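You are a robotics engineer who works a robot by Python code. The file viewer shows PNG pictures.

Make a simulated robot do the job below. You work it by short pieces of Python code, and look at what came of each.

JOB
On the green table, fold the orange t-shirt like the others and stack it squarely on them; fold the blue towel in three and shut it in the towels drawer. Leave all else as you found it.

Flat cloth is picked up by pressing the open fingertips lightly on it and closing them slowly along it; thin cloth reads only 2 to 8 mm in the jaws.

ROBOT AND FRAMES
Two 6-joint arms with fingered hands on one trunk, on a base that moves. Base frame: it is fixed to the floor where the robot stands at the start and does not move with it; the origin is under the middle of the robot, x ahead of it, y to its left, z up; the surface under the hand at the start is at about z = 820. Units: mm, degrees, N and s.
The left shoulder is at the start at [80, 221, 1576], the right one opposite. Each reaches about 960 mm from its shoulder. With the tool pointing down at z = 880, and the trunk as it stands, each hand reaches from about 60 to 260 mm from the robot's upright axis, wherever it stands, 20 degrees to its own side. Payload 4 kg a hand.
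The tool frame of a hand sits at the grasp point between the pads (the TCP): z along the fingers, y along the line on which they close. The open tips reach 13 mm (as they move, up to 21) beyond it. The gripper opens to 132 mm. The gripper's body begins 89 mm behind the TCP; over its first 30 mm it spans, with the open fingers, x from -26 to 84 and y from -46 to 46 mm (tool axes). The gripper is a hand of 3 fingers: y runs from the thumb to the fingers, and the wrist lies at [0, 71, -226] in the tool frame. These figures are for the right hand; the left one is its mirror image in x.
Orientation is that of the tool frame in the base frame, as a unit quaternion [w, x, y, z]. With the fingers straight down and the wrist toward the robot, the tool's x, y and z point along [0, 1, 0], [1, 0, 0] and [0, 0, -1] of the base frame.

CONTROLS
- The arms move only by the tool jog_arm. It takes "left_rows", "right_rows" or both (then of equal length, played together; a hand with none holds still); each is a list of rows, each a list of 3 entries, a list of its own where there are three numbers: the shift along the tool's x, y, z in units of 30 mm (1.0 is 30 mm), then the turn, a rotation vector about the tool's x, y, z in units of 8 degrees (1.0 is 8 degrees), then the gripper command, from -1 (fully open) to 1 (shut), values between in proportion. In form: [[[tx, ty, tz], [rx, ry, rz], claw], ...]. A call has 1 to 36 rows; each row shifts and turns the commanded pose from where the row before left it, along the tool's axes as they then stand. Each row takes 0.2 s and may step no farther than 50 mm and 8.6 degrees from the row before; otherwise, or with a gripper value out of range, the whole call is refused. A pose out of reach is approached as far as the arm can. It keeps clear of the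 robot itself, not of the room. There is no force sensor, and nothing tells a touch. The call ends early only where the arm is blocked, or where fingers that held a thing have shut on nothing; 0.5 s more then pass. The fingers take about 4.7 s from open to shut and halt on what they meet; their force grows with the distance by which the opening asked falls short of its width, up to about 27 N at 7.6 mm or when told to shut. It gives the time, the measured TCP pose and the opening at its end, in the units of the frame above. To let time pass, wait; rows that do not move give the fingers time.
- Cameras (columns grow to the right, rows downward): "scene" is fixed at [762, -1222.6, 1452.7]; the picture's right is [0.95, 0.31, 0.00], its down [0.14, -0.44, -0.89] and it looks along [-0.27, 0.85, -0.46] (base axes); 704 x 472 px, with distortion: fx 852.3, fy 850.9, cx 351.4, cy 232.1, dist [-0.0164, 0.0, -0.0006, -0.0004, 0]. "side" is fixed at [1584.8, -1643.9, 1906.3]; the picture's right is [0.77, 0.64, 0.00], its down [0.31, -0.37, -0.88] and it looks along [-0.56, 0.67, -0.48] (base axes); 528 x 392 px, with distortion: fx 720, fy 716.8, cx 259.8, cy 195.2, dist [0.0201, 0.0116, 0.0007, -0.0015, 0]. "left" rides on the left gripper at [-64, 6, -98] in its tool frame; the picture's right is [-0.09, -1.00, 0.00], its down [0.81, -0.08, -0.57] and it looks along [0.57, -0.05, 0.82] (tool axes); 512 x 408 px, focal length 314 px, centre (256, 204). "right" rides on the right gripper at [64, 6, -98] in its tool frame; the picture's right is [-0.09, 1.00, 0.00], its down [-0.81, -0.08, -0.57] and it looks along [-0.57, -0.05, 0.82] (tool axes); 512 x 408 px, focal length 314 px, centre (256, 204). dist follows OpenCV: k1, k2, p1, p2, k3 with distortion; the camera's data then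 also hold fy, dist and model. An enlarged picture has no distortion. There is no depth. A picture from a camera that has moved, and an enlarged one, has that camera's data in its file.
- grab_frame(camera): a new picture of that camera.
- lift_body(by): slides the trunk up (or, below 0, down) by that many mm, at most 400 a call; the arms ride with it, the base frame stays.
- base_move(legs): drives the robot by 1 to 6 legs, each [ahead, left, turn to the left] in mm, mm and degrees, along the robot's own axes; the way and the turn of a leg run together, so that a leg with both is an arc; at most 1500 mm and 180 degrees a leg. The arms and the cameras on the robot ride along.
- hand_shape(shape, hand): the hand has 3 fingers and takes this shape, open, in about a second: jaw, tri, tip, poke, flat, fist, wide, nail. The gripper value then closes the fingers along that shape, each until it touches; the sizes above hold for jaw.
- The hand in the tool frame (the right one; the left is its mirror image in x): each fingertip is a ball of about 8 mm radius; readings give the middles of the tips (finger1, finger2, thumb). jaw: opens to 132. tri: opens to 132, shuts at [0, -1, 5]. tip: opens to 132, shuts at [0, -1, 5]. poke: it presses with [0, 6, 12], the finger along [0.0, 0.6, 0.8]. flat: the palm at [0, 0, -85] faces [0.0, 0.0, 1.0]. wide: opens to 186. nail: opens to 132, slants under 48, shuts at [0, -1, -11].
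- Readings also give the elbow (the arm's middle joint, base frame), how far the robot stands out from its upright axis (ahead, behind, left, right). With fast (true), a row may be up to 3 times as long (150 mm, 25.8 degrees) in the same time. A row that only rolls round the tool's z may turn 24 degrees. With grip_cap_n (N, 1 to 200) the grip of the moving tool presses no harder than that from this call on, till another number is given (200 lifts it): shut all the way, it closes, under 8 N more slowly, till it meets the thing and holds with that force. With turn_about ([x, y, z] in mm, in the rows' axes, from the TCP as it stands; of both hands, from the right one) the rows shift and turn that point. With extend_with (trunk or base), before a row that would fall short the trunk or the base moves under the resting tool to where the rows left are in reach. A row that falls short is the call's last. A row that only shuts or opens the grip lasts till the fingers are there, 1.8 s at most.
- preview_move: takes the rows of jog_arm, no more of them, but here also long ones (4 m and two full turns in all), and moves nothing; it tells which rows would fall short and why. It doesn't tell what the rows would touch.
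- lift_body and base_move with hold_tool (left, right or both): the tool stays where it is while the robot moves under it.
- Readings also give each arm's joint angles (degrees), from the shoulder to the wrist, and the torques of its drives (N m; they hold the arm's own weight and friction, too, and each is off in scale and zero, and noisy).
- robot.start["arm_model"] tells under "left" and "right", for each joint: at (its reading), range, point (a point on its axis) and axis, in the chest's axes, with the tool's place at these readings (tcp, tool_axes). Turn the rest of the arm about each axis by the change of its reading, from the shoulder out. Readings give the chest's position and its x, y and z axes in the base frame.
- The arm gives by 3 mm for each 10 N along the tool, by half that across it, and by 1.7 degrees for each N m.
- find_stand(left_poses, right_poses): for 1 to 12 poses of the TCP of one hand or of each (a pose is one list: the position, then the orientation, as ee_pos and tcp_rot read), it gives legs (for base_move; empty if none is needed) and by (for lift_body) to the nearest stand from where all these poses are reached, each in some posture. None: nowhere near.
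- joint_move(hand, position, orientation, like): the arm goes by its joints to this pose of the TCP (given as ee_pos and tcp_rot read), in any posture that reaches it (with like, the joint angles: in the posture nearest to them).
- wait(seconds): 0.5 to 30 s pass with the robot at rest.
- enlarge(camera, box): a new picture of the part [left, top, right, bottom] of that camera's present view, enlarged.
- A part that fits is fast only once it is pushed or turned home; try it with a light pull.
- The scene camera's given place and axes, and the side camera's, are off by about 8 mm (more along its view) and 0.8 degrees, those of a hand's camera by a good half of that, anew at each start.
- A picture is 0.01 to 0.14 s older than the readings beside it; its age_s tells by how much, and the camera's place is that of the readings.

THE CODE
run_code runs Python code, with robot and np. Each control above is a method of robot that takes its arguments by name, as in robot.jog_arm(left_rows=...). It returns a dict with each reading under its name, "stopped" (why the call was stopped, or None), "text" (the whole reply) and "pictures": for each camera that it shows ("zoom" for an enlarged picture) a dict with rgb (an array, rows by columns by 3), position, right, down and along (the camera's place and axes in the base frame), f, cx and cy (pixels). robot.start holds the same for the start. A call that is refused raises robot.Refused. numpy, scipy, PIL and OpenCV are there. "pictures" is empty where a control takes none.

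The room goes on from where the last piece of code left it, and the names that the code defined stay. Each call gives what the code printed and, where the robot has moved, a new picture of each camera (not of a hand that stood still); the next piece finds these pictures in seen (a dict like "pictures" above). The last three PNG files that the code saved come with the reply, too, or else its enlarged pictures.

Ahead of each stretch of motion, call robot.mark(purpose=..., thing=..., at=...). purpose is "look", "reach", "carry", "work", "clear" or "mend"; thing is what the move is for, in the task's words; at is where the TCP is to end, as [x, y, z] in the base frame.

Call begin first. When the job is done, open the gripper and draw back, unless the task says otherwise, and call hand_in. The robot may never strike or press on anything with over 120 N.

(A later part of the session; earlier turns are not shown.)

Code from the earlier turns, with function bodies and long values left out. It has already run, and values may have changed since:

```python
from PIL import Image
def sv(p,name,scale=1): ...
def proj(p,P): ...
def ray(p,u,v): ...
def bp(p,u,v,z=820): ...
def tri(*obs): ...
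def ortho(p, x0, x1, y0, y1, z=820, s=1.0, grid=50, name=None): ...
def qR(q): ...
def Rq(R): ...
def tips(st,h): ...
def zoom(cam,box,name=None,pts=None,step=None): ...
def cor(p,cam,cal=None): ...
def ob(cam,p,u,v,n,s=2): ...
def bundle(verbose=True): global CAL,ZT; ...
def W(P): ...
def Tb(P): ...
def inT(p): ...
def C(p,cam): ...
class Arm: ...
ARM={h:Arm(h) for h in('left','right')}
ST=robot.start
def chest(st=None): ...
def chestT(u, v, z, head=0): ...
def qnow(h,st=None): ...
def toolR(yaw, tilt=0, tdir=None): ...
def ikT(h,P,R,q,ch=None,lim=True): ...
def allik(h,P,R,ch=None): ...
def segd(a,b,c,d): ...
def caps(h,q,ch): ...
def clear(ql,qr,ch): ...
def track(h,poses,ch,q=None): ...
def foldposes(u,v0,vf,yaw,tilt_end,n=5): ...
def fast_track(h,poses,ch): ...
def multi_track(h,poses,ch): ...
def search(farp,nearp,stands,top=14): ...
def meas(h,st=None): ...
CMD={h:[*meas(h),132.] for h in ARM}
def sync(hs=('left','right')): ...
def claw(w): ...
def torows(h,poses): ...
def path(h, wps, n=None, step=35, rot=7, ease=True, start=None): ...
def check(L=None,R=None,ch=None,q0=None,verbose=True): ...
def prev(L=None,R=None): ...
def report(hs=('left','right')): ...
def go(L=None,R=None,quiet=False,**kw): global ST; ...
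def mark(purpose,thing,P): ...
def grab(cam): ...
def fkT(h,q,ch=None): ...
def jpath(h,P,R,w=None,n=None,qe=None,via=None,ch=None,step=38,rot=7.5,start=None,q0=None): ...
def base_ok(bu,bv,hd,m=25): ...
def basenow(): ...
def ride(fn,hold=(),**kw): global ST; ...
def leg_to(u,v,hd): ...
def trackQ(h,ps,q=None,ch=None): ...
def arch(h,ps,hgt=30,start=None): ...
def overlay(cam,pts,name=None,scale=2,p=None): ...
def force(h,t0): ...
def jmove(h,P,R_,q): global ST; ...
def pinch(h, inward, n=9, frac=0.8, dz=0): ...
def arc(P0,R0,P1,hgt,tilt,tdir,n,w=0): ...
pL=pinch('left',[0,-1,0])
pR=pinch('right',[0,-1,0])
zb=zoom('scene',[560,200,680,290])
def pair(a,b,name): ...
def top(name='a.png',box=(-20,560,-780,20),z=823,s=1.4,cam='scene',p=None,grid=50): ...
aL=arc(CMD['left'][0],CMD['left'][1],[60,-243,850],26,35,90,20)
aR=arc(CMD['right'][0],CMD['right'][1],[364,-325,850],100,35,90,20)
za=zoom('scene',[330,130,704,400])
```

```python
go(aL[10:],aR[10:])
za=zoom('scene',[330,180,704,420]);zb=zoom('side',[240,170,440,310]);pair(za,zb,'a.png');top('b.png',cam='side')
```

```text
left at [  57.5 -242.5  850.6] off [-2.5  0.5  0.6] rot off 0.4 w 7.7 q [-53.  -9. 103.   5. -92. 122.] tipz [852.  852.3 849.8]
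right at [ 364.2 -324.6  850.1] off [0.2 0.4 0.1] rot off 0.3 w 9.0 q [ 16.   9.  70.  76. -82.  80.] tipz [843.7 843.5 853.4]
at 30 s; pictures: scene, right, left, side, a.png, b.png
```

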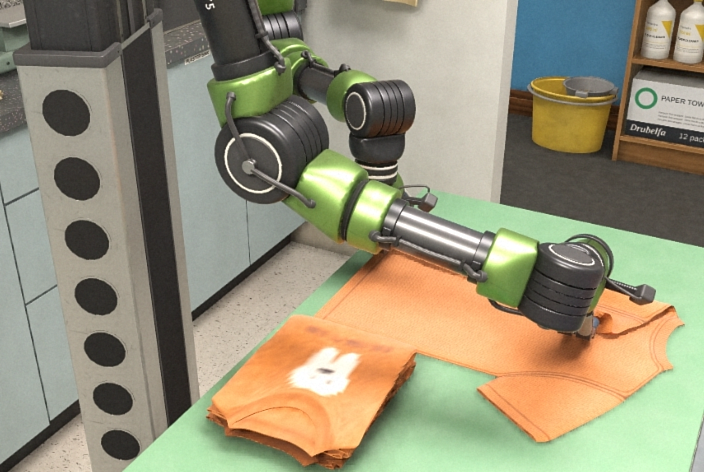

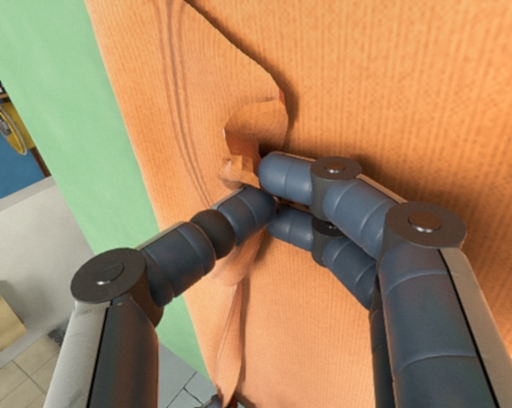

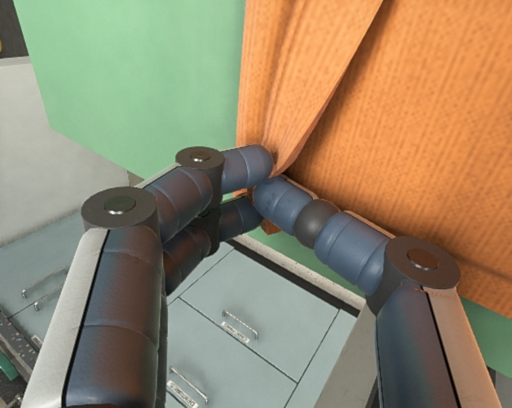

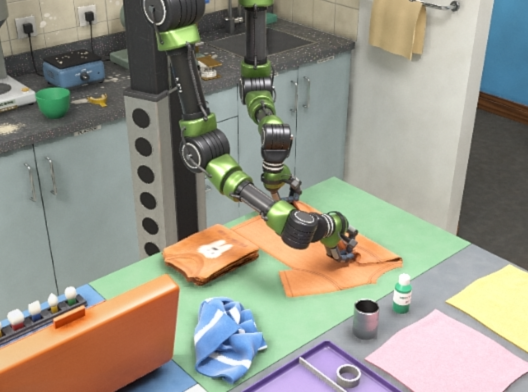

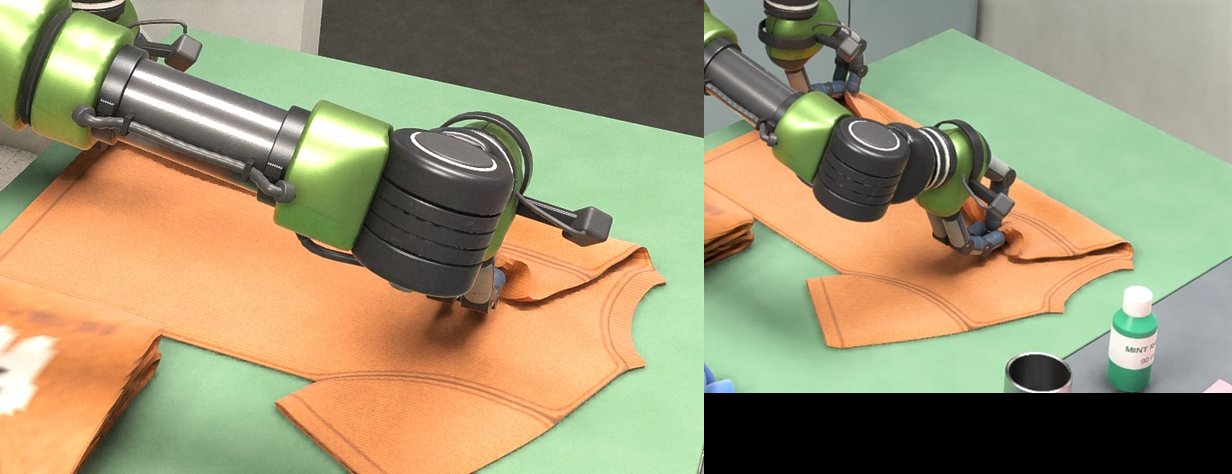

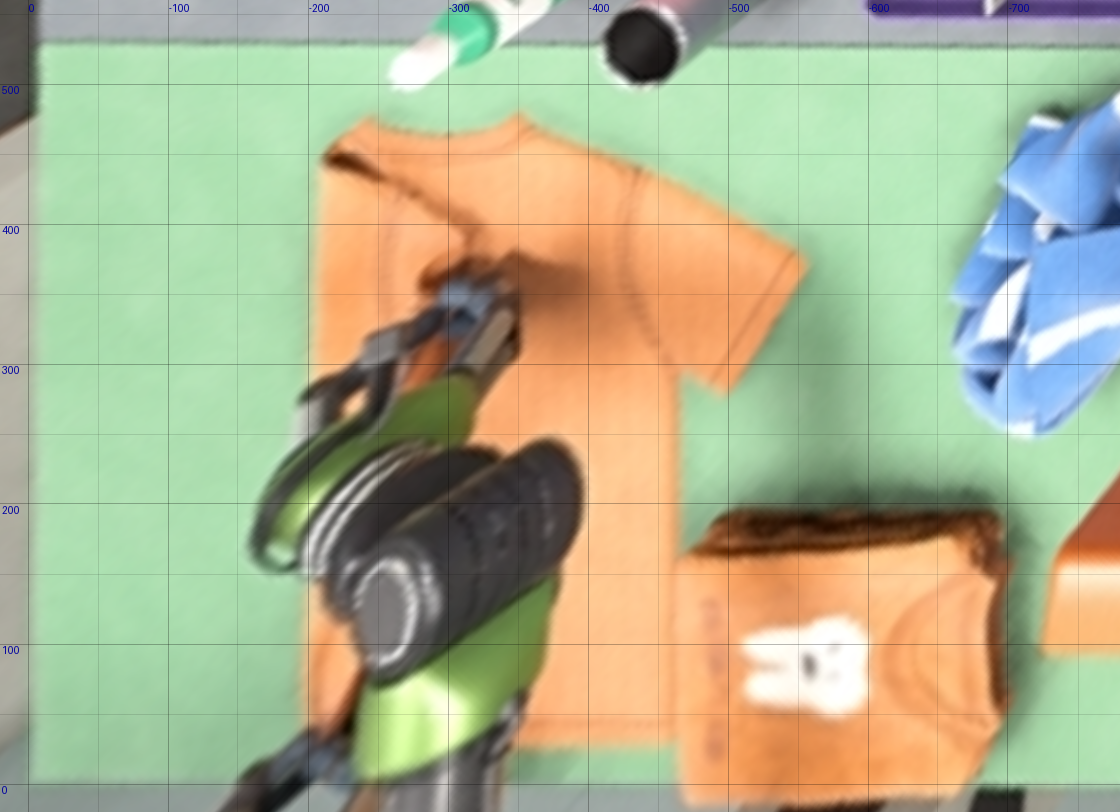

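```python
A=top(None,(0,500,-400,-120),z=826,s=2,cam='left',p=seen['left'],grid=20);B=top(None,(0,500,-400,-120),z=826,s=2,cam='right',p=seen['right'],grid=20)
pair(A,B,'a.png')
A=top(None,(0,500,-400,-120),z=828,s=2,cam='scene',grid=20);B=top(None,(0,500,-400,-120),z=828,s=2,cam='side',grid=20)
pair(A,B,'b.png')
```

```text
at 30 s; pictures: a.png, b.png
```

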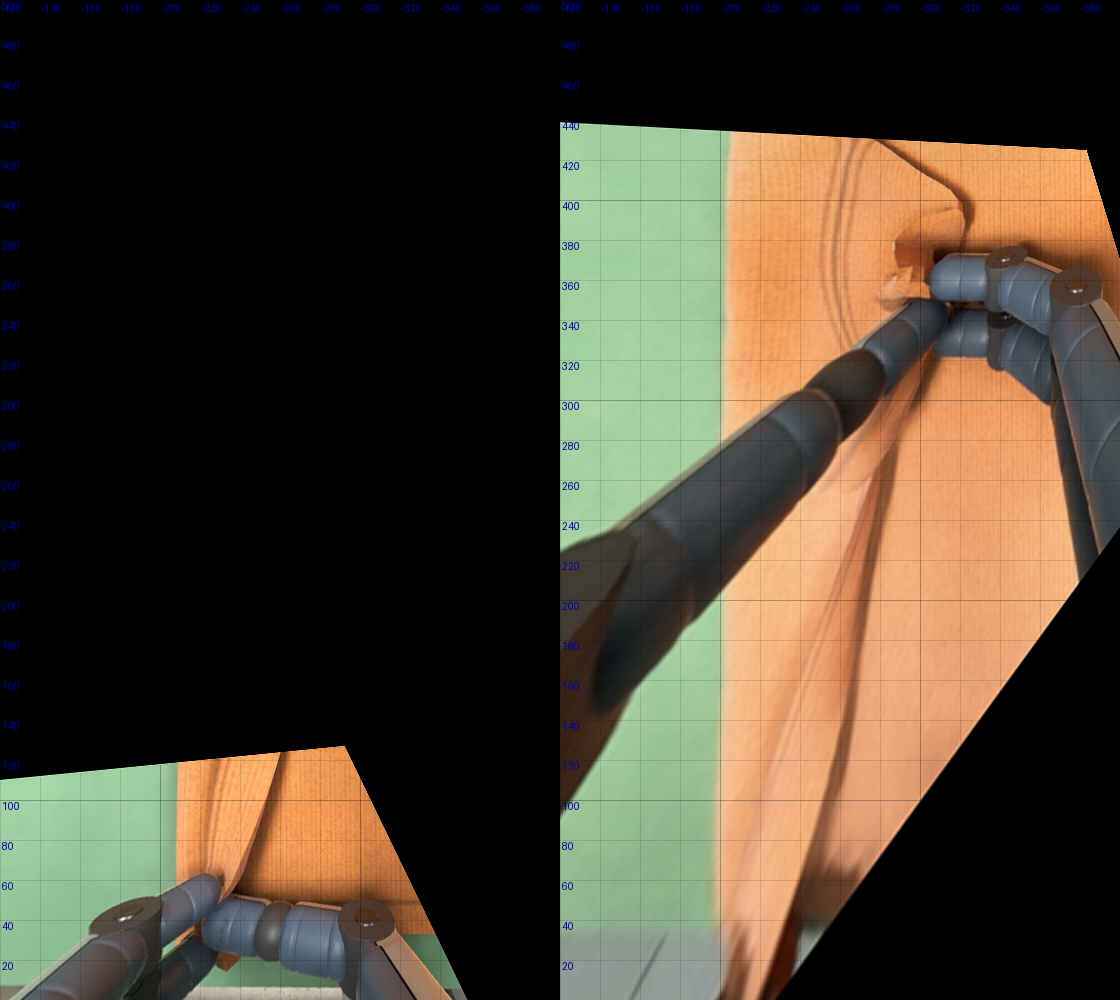

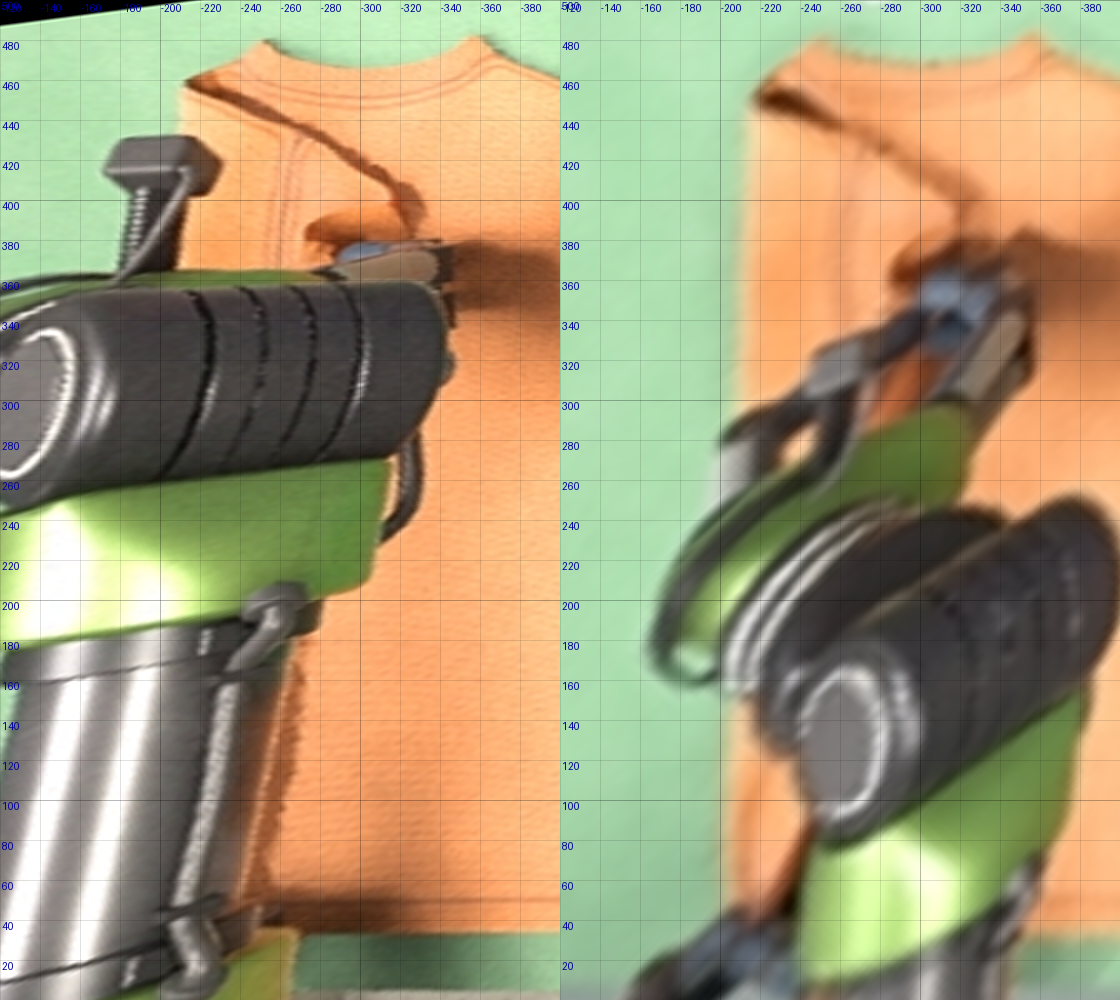

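```python
L=path('left',[([60,-247,846],toolR(90,30,90),0),([60,-254,849],toolR(90,24,90),24)],n=7,ease=False)
R=path('right',[([364,-329,847],toolR(-90,30,90),0),([364,-336,850],toolR(-90,24,90),24)],n=7,ease=False)
check(L,R)
go(L,R)
za=zoom('scene',[330,180,704,420]);zb=zoom('side',[240,170,440,310]);pair(za,zb,'a.png')
```

```text
left n 7 err 0.1 margin 24 max dq [1. 1. 1. 1. 1. 1.] end [-48. -10. 105.  14. -88. 117.]
right n 7 err 0.2 margin 34 max dq [0. 0. 1. 2. 0. 1.] end [ 14.   8.  76.  65. -80.  88.]
clear 123 at row 0
left at [  57.6 -253.3  850.1] off [-2.4  0.7  1.1] rot off 0.2 w 22.4 q [-48. -11. 106.  14. -88. 117.] tipz [852.5 852.6 838.1]
right at [ 364.6 -335.6  850.2] off [0.6 0.4 0.2] rot off 0.3 w 24.3 q [ 14.   8.  77.  64. -80.  88.] tipz [838.1 837.4 855. ]
at 32 s; pictures: scene, right, left, side, a.png
```

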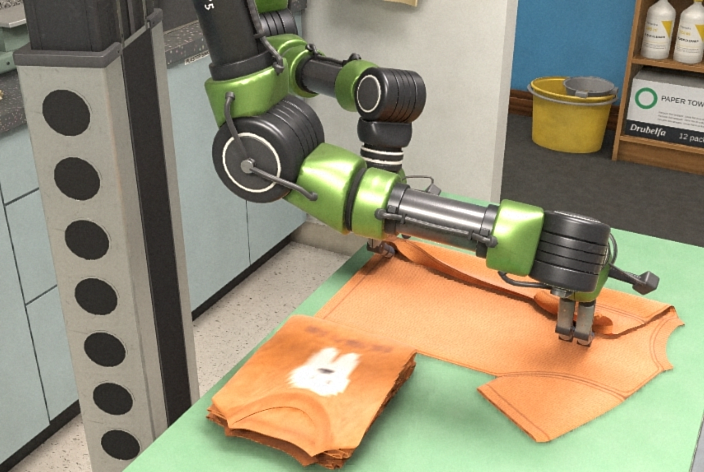

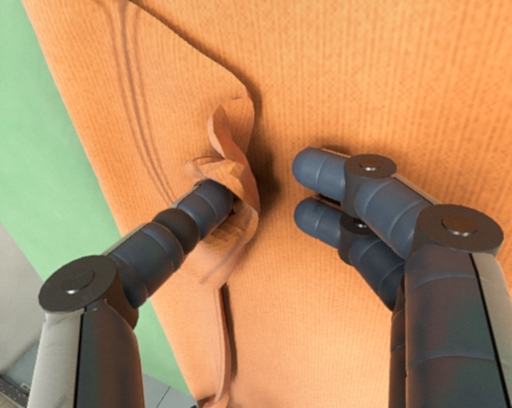

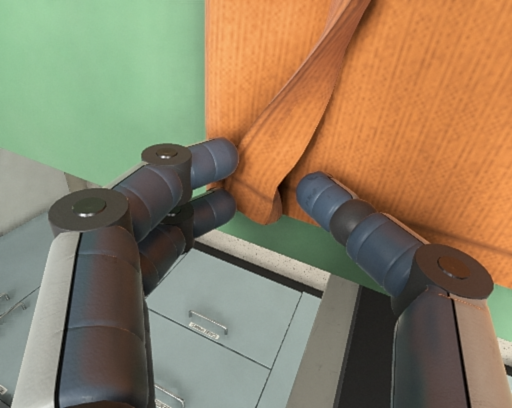

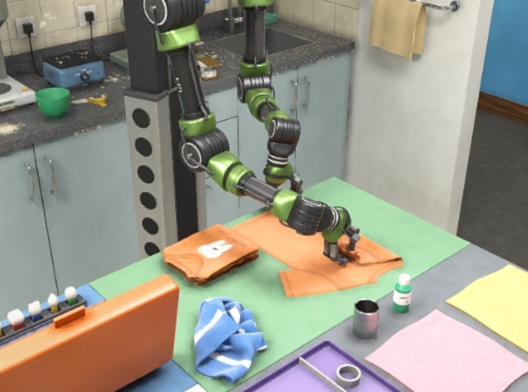

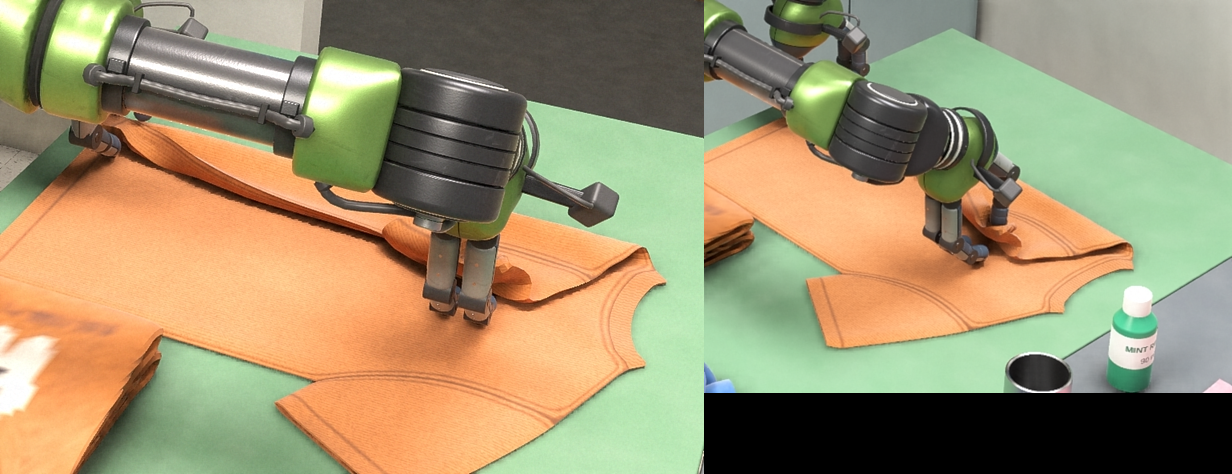

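```python
L=path('left',[([60,-275,846],toolR(90,8,90),None),([60,-310,846],toolR(90,0,90),None)],n=8)
R=path('right',[([364,-355,849],toolR(-90,10,90),None),([364,-390,848],toolR(-90,0,90),None)],n=8)
check(L,R)
mark('work','orange t-shirt, brush the folded side flat',[364,-390,848])
go(L,R)
za=zoom('scene',[330,180,704,420]);zb=zoom('side',[240,170,440,310]);pair(za,zb,'a.png')
```

```text
left n 8 err 0.2 margin 27 max dq [2. 1. 1. 4. 2. 2.] end [-41. -12. 105.  38. -80. 107.]
right n 8 err 0.1 margin 31 max dq [1. 0. 1. 4. 1. 2.] end [ 10.   8.  84.  39. -84. 101.]
clear 142 at row 8
left at [  57.7 -308.8  847.4] off [-2.3  1.2  1.4] rot off 0.3 w 22.4 q [-41. -14. 107.  38. -80. 107.] tipz [841.4 842.5 843.5]
right at [ 364.5 -389.3  848.2] off [0.5 0.7 0.2] rot off 0.4 w 24.3 q [  9.   8.  85.  39. -84. 101.] tipz [843.5 843.  844.2]
at 34 s; pictures: scene, right, left, side, a.png
```

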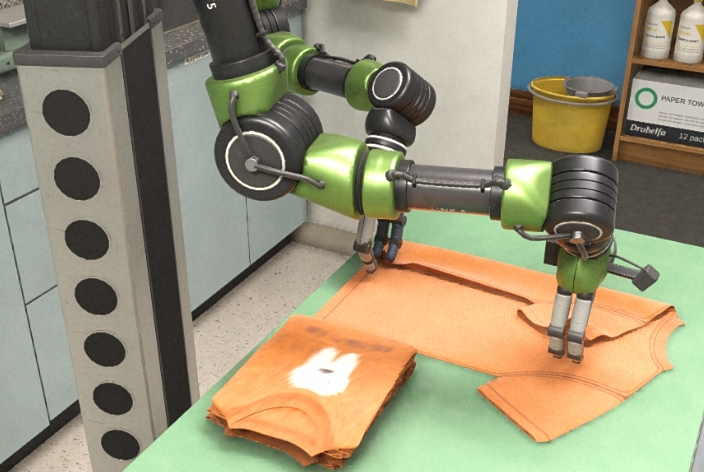

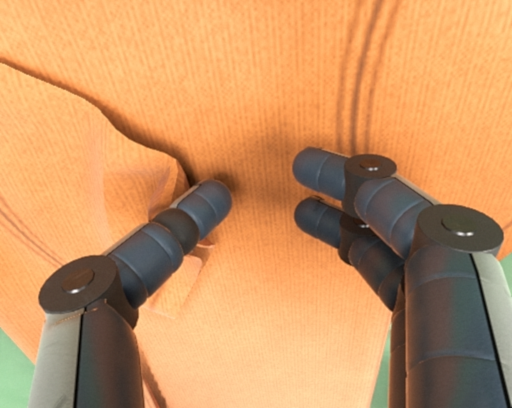

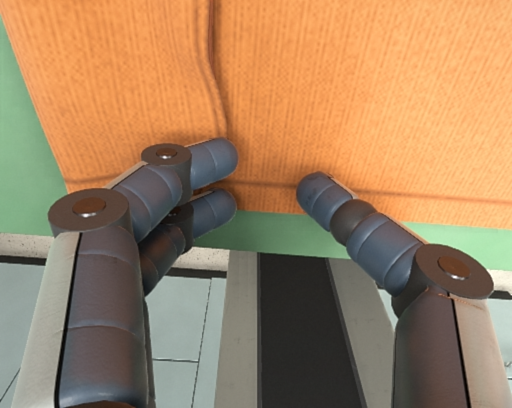

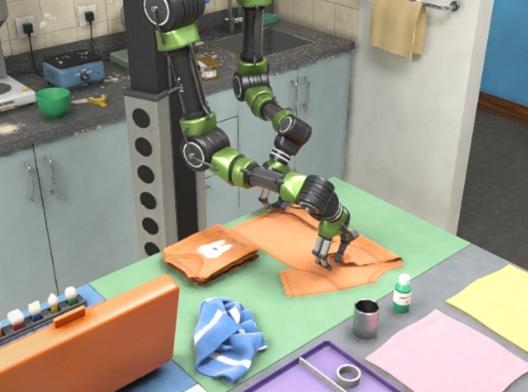

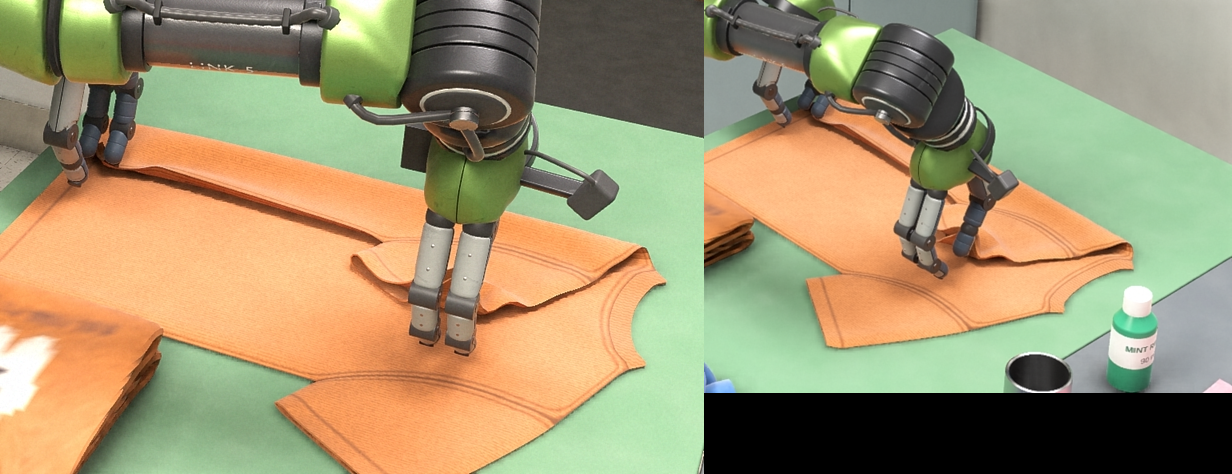

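```python
L=path('left',[([60,-335,847],None,26),([60,-390,862],None,32),([61,-436,852],None,34)],n=9)
R=path('right',[([364,-415,849],None,26),([364,-470,862],None,32),([364,-519,852],None,34)],n=9)
check(L,R);prev(L,R)
mark('reach','orange t-shirt, right side and sleeve',[364,-519,835])
go(L,R)
top('a.png')
A,B=[overlay(h,np.vstack([Tb(tips(ST,h))*[1,1,0]+[0,0,823.5]]),scale=1) for h in('left','right')];pair(A,B,'b.png')
```

```text
left n 9 err 0.1 margin 35 max dq [3. 1. 2. 1. 2. 3.] end [-60.  -3.  97.  32. -70. 124.]
right n 9 err 0.1 margin 20 max dq [2. 0. 1. 0. 2. 2.] end [ 27.   7.  86.  40. -95.  88.]
clear 67 at row 9
every row is in reach
left fingertips at the last pose, as now bent (base frame): [[462.0, -301.0, 847.0], [438.0, -297.0, 848.0], [443.0, -340.0, 849.0]]
right fingertips at the last pose, as now bent (base frame): [[743.0, -474.0, 847.0], [719.0, -470.0, 847.0], [738.0, -432.0, 848.0]]
left at [  59.2 -435.5  853.4] off [-1.8  0.5  1.4] rot off 0.3 w 30.7 q [-60.  -4.  99.  32. -70. 124.] tipz [847.8 847.6 847.6]
right at [ 364.8 -519.   851.3] off [ 0.8  0.  -0.7] rot off 0.4 w 32.6 q [ 27.   6.  87.  40. -96.  88.] tipz [846.3 845.3 848.1]
at 37 s; pictures: scene, right, left, side, a.png, b.png
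```

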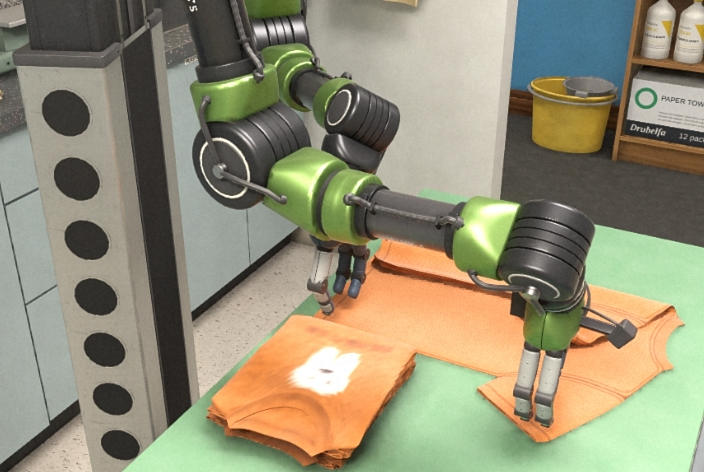

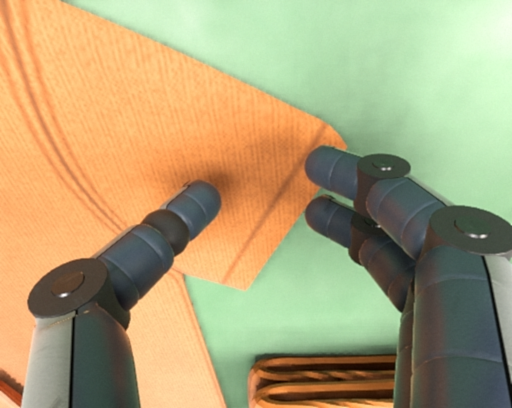

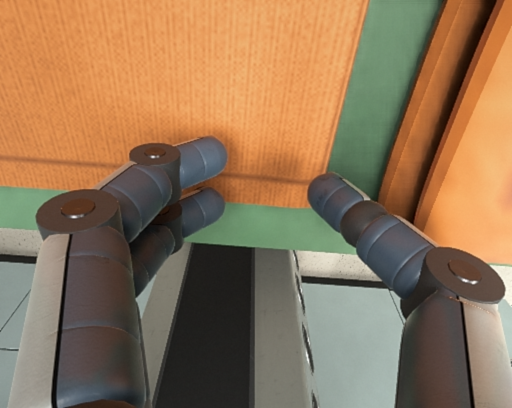

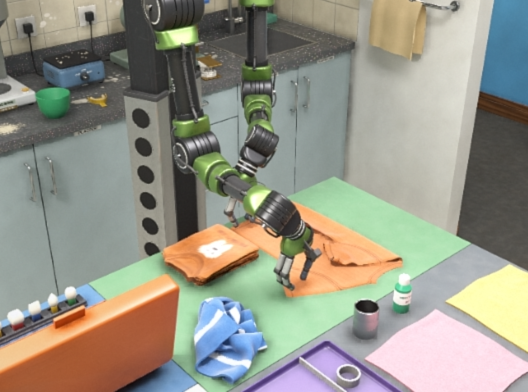

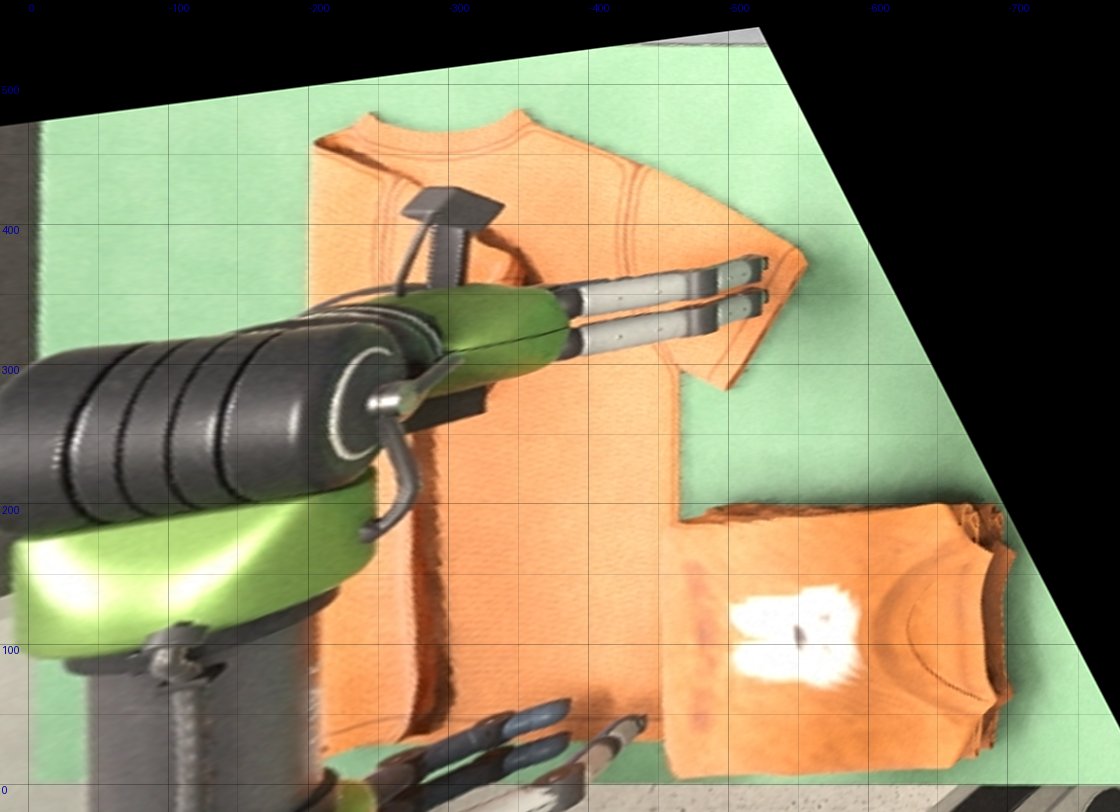

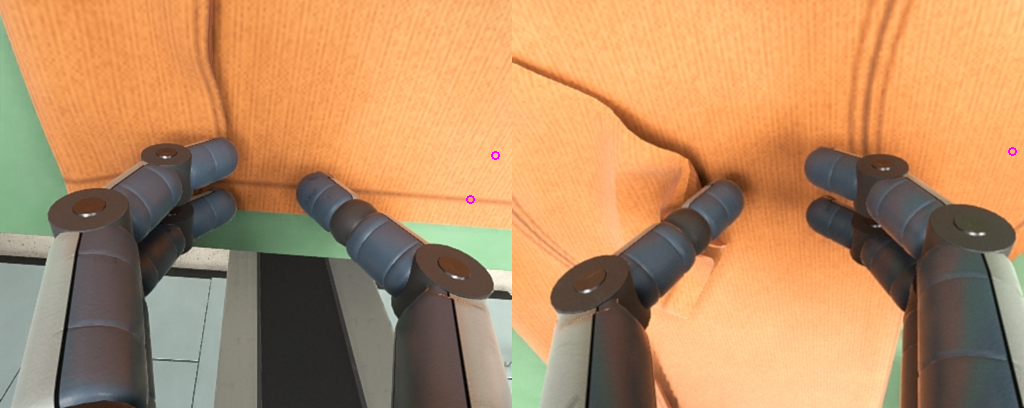

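```python
def land(name='b.png',z=823.5,hs=('left','right'),scale=1):
    I=[overlay(h,Tb(tips(ST,h))*[1,1,0]+[0,0,z],scale=scale,p=grab(h)) for h in hs]
    if len(I)==2: pair(I[0],I[1],name)
    else: I[0].save(name)
land(scale=2)
za=zoom('right',[240,330,420,408]);sv(za,'a.png',2)
```

```text
at 37 s; pictures: a.png
```

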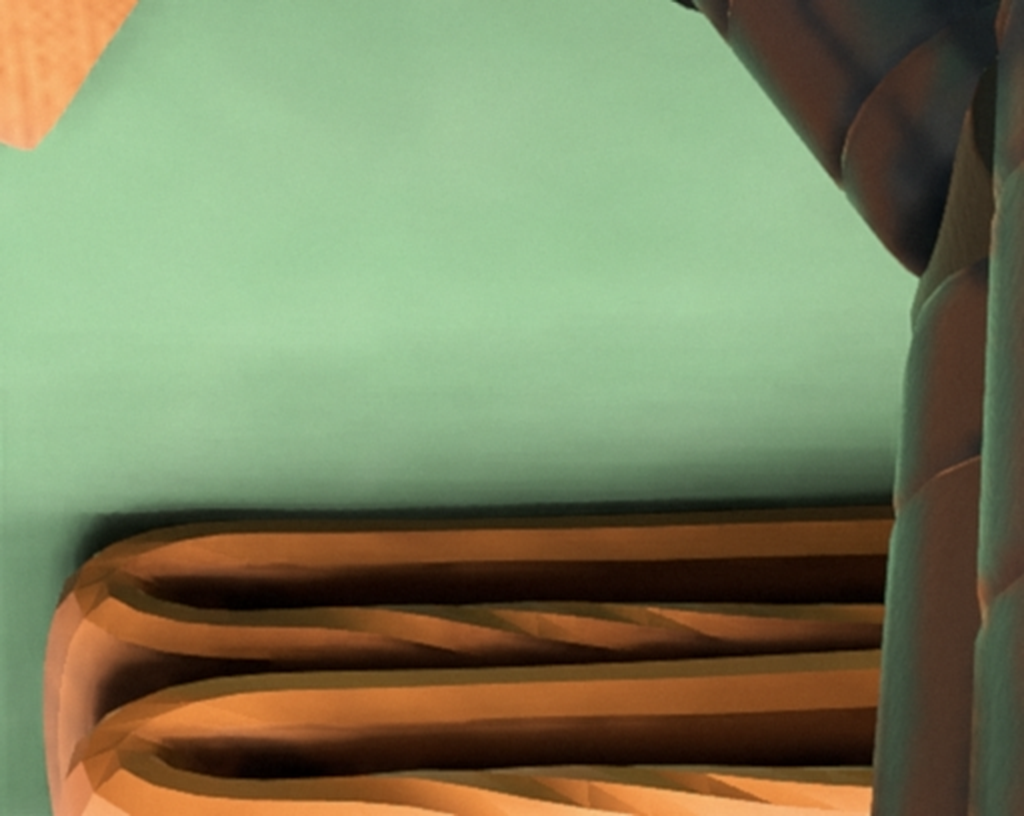

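```python
L=path('left',[([61,-439,834],None,None)],n=4);R=path('right',[([364,-520,834.5],None,None)],n=4)
def pinch_from(s,inward,n=9,move=18,dz=0):
    P,R_,w=s;inward=np.array(inward,float)
    return [(P+inward*move*min(1,(i+1)/(n-1))+[0,0,dz*(i+1)/n],R_,max(0,w*(1-(i+1)/(n-1)))) for i in range(n)]
L+=[L[-1]]+pinch_from(L[-1],[0,1,0],move=15);R+=[R[-1]]+pinch_from(R[-1],[0,1,0],move=18)
check(L,R)
go(L,R)
for h in ARM: print(h,ST[h+'_fingertips'])
top('a.png')
```

```text
left n 14 err 0.1 margin 45 max dq [1. 1. 2. 1. 1. 1.] end [-58.  -4.  95.  34. -69. 120.]
right n 14 err 0.1 margin 20 max dq [0. 1. 1. 0. 1. 1.] end [ 24.   7.  83.  40. -92.  88.]
clear 65 at row 0
left at [  58.7 -423.5  836. ] off [-2.3  0.5  2. ] rot off 0.3 w 5.1 q [-59.  -5.  97.  33. -69. 121.] tipz [833.8 833.8 837.2]
right at [ 364.6 -502.4  835. ] off [ 0.6 -0.4  0.5] rot off 0.4 w 3.5 q [ 24.   6.  84.  40. -92.  88.] tipz [833.1 830.9 837.3]
left [[-11.7, 5.8, 2.2], [12.0, 3.8, 2.2], [-0.4, -2.4, -1.2]]
right [[12.5, 2.3, 2.0], [-12.5, 5.7, 4.0], [0.1, 0.3, -2.3]]
at 41 s; pictures: scene, right, left, side, a.png
```

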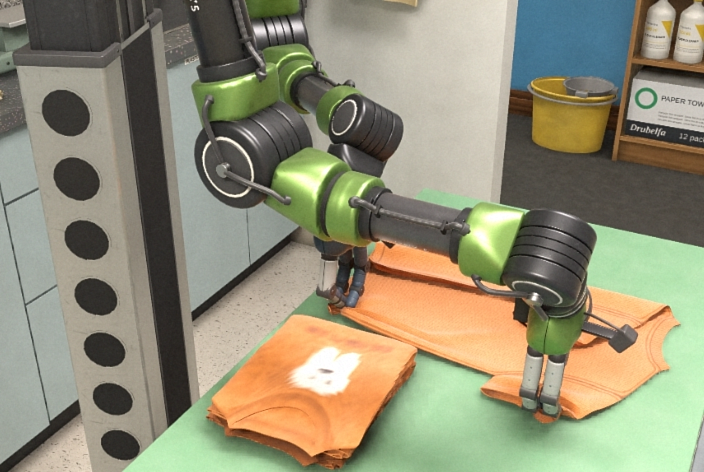

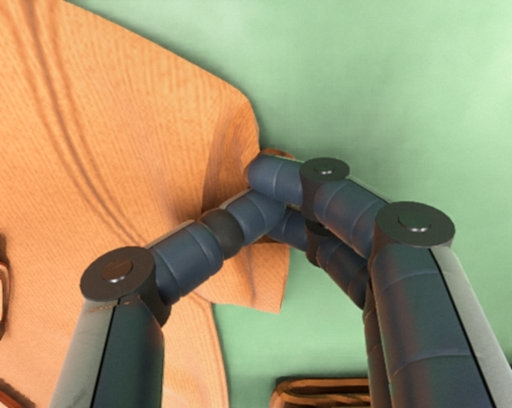

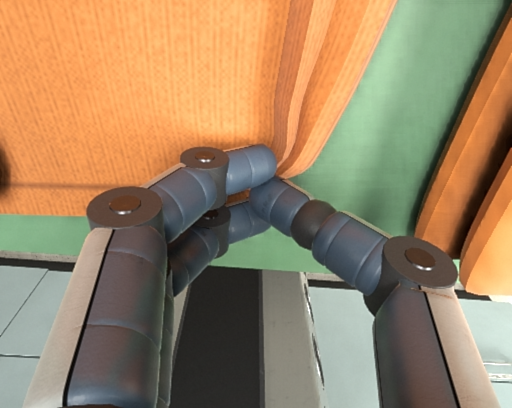

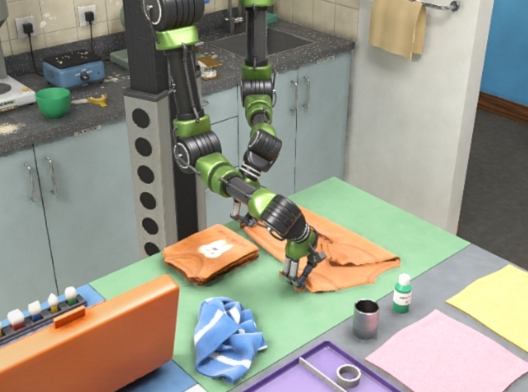

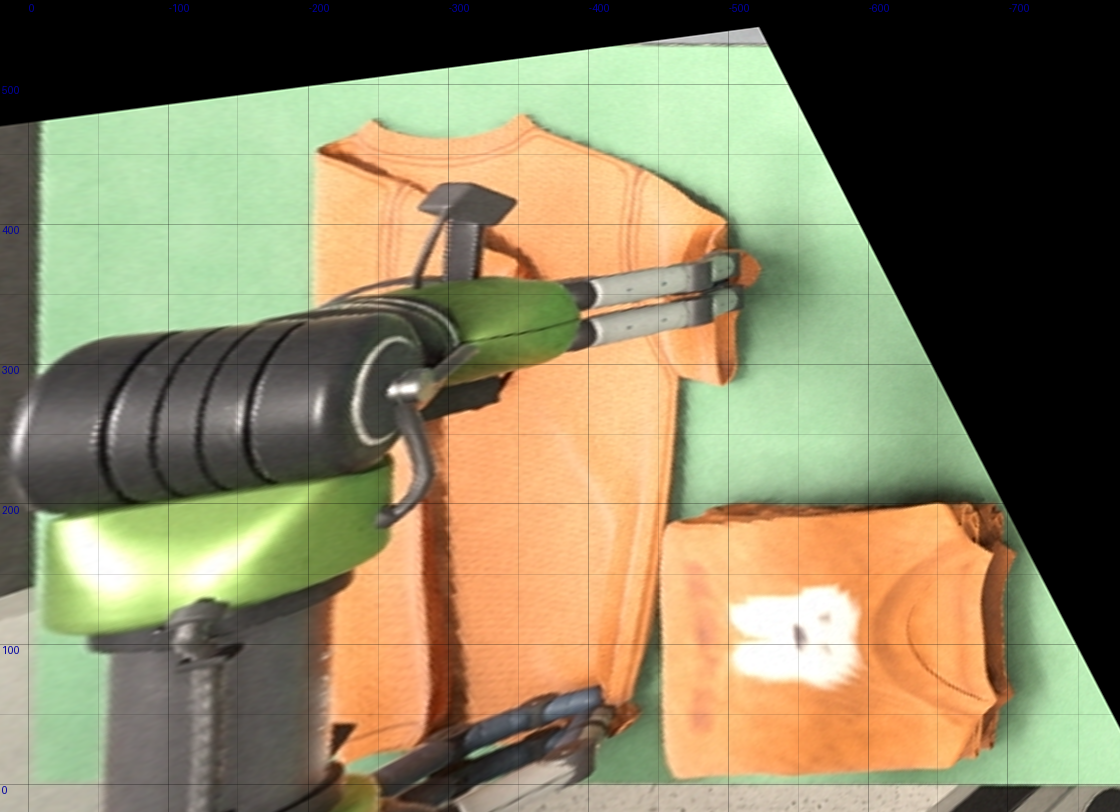

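```python
aL=arc(CMD['left'][0],CMD['left'][1],[62,-357,850],26,32,-90,20);aR=arc(CMD['right'][0],CMD['right'][1],[364,-270,856],97,32,-90,20)
check(aL,aR);prev(aL,aR)
mark('work','orange t-shirt, fold the right side in',[364,-270,856])
go(aL,aR)
za=zoom('scene',[330,180,704,420]);zb=zoom('side',[240,170,440,310]);pair(za,zb,'a.png');top('b.png')
```

```text
left n 20 err 0.2 margin 34 max dq [2. 1. 2. 2. 1. 2.] end [-29. -13.  94.  73. -81.  84.]
right n 20 err 0.1 margin 16 max dq [3. 2. 5. 2. 3. 3.] end [-17.  28.  58.   6. -80. 128.]
clear 83 at row 0
every row is in reach
left fingertips at the last pose, as now bent (base frame): [[473.0, -240.0, 846.0], [449.0, -238.0, 848.0], [461.0, -242.0, 853.0]]
right fingertips at the last pose, as now bent (base frame): [[787.0, -212.0, 856.0], [762.0, -212.0, 856.0], [776.0, -206.0, 858.0]]
STOPPED stopped in row 17 (left hand): the held thing left the tool; the commanded pose is now the measured one
time: 44.5
left_ee_pos: [459.9, -243.2, 861.9]
left_tcp_rot: [-0.017, 0.083, 0.968, -0.235]
left_grip_width: 0.0
left_shape: jaw
left_fingertips: [[-11.9, 1.0, 4.7], [12.0, 1.9, 4.3], [0.1, -3.4, 0.4]]
left_joint angles: [-32.1, -14.2, 0.0, 100.2, 67.6, -78.8, 89.8]
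left_joint torques: [-1.47, 3.13, -0.22, 6.63, 0.9, -0.3, -0.16]
left_elbow: [167.0, 36.0, 1093.0]
right_ee_pos: [772.9, -216.8, 895.5]
right_tcp_rot: [0.236, 0.968, -0.08, -0.021]
right_grip_width: 3.2
right_shape: jaw
right_fingertips: [[12.5, 2.3, 2.0], [-11.6, 5.0, 3.6], [0.1, 0.3, -2.3]]
right_joint angles: [-14.9, 22.6, 0.0, 73.0, 10.2, -88.1, 126.8]
right_joint torques: [0.23, 14.11, -0.47, 7.82, 0.12, 0.17, -0.1]
right_elbow: [472.0, -333.0, 1134.0]
left joints allow a turn about the tool's z of: [60.0, -60.0]
right joints allow a turn about the tool's z of: [40.0, -60.0]
trunk travel left (down, up): [-718.0, 122.0]
robot x, y, heading: [190.6, -214.1, 12.2]
stands out: [680.0, 290.0, 320.0, 310.0]
chest position: [190.2, -214.8, 1465.5]
chest axes: [[0.9778, 0.2097, -0.002], [-0.2097, 0.9778, -0.0002], [0.0019, 0.0006, 1.0]]
stopped in row 17 (left hand): the held thing left the tool; the commanded pose is now the measured one
left at [  59.3 -358.7  861.9] off [-2.7 -1.7 11.9] rot off 4.8 w 0.0 q [-32. -14. 100.  68. -79.  90.] tipz [857.3 857.1 863.1]
right at [ 363.4 -280.2  895.5] off [ -0.6 -10.2  39.5] rot off 4.6 w 3.2 q [-15.  23.  73.  10. -88. 127.] tipz [894.7 894.6 897.7]
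at 45 s; pictures: scene, right, left, side, a.png, b.png
```

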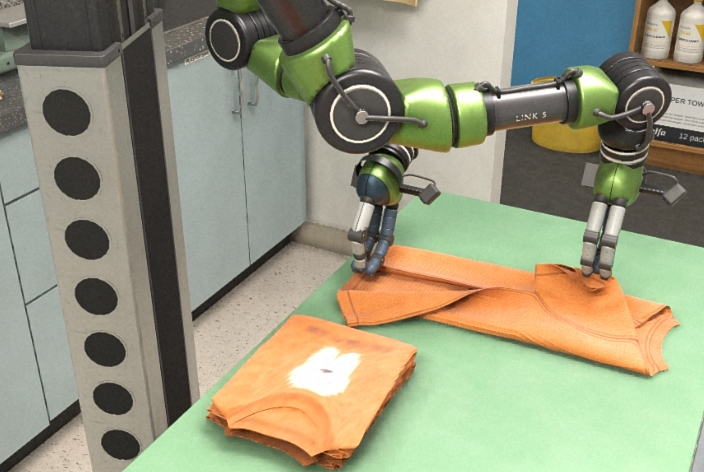

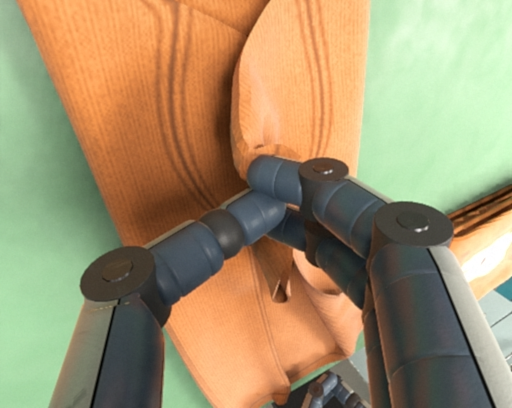

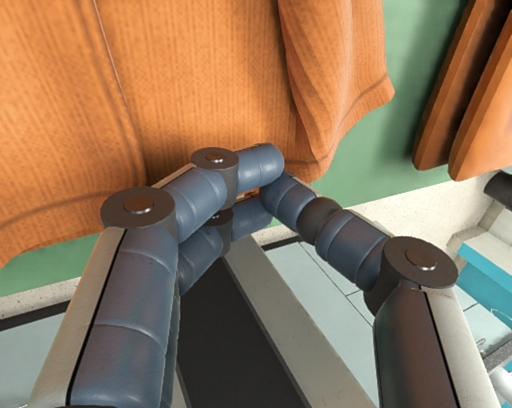

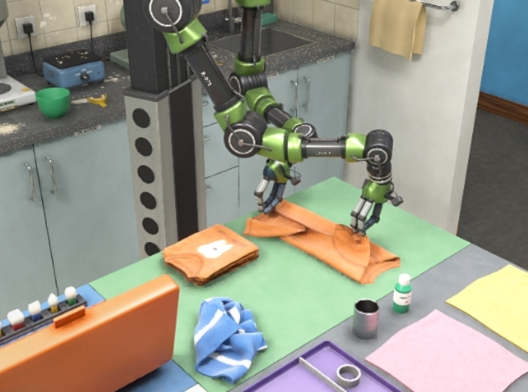

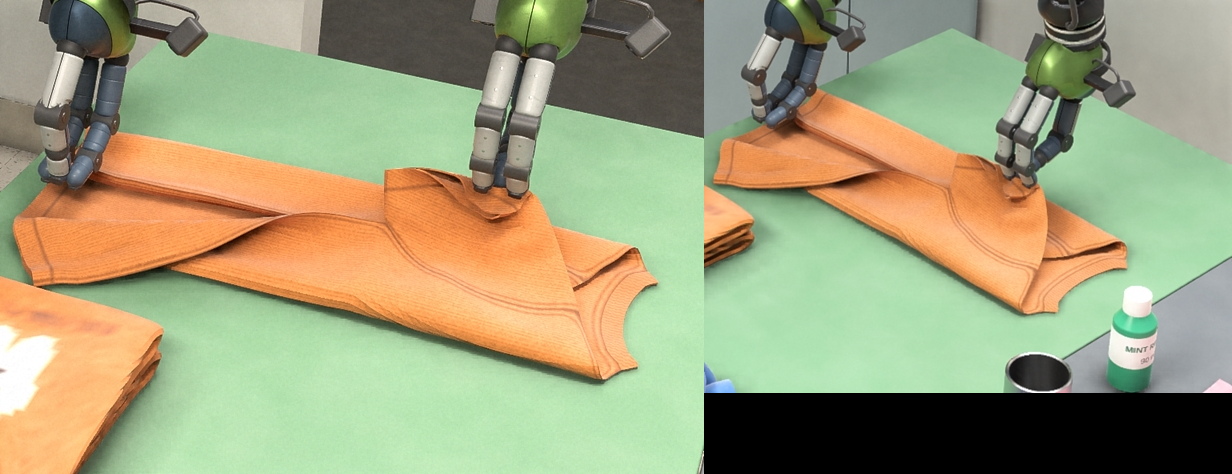

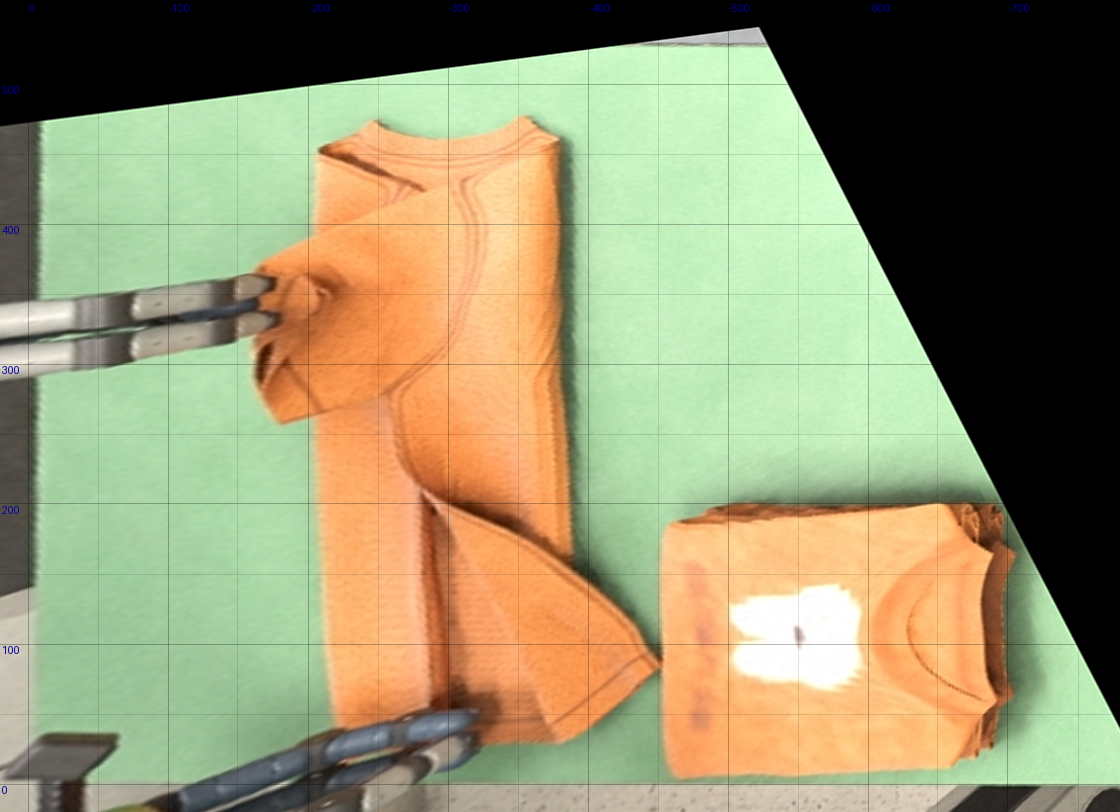

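```python
sync();CMD['left'][2]=0;CMD['right'][2]=0
L=path('left',[([66,-390,868],toolR(98,12,-90),22),([73,-424,856],toolR(104),38)],n=9)
check(L=L);prev(L=L)
mark('mend','orange t-shirt, slipped hem corner',[73,-424,835])
go(L=L)
land('a.png',z=825,hs=('left',),scale=2)
za=zoom('scene',[300,230,470,345]);sv(za,'b.png')
```

```text
left n 9 err 0.0 margin 35 max dq [4. 2. 2. 6. 3. 6.] end [-59.  -5. 100.  26. -64. 137.]
clear -3 at row 9
left hand would fall short: row 9 (row 9: the arm would meet the other arm; short by 5.0 mm and 2.0 degrees; the last pose is in reach with the trunk moved by 50.0 mm; with extend_with the robot looks for a place from which the rows are in reach)
left fingertips at the last pose, as now bent (base frame): [[474.0, -307.0, 852.0], [451.0, -308.0, 852.0], [463.0, -317.0, 854.0]]
left at [  71.7 -419.8  858.5] off [-1.3  4.2  2.5] rot off 1.6 w 37.1 q [-58.  -6. 101.  28. -65. 134.] tipz [853.3 851.9 854.9]
at 47 s; pictures: scene, left, side, a.png, b.png
```

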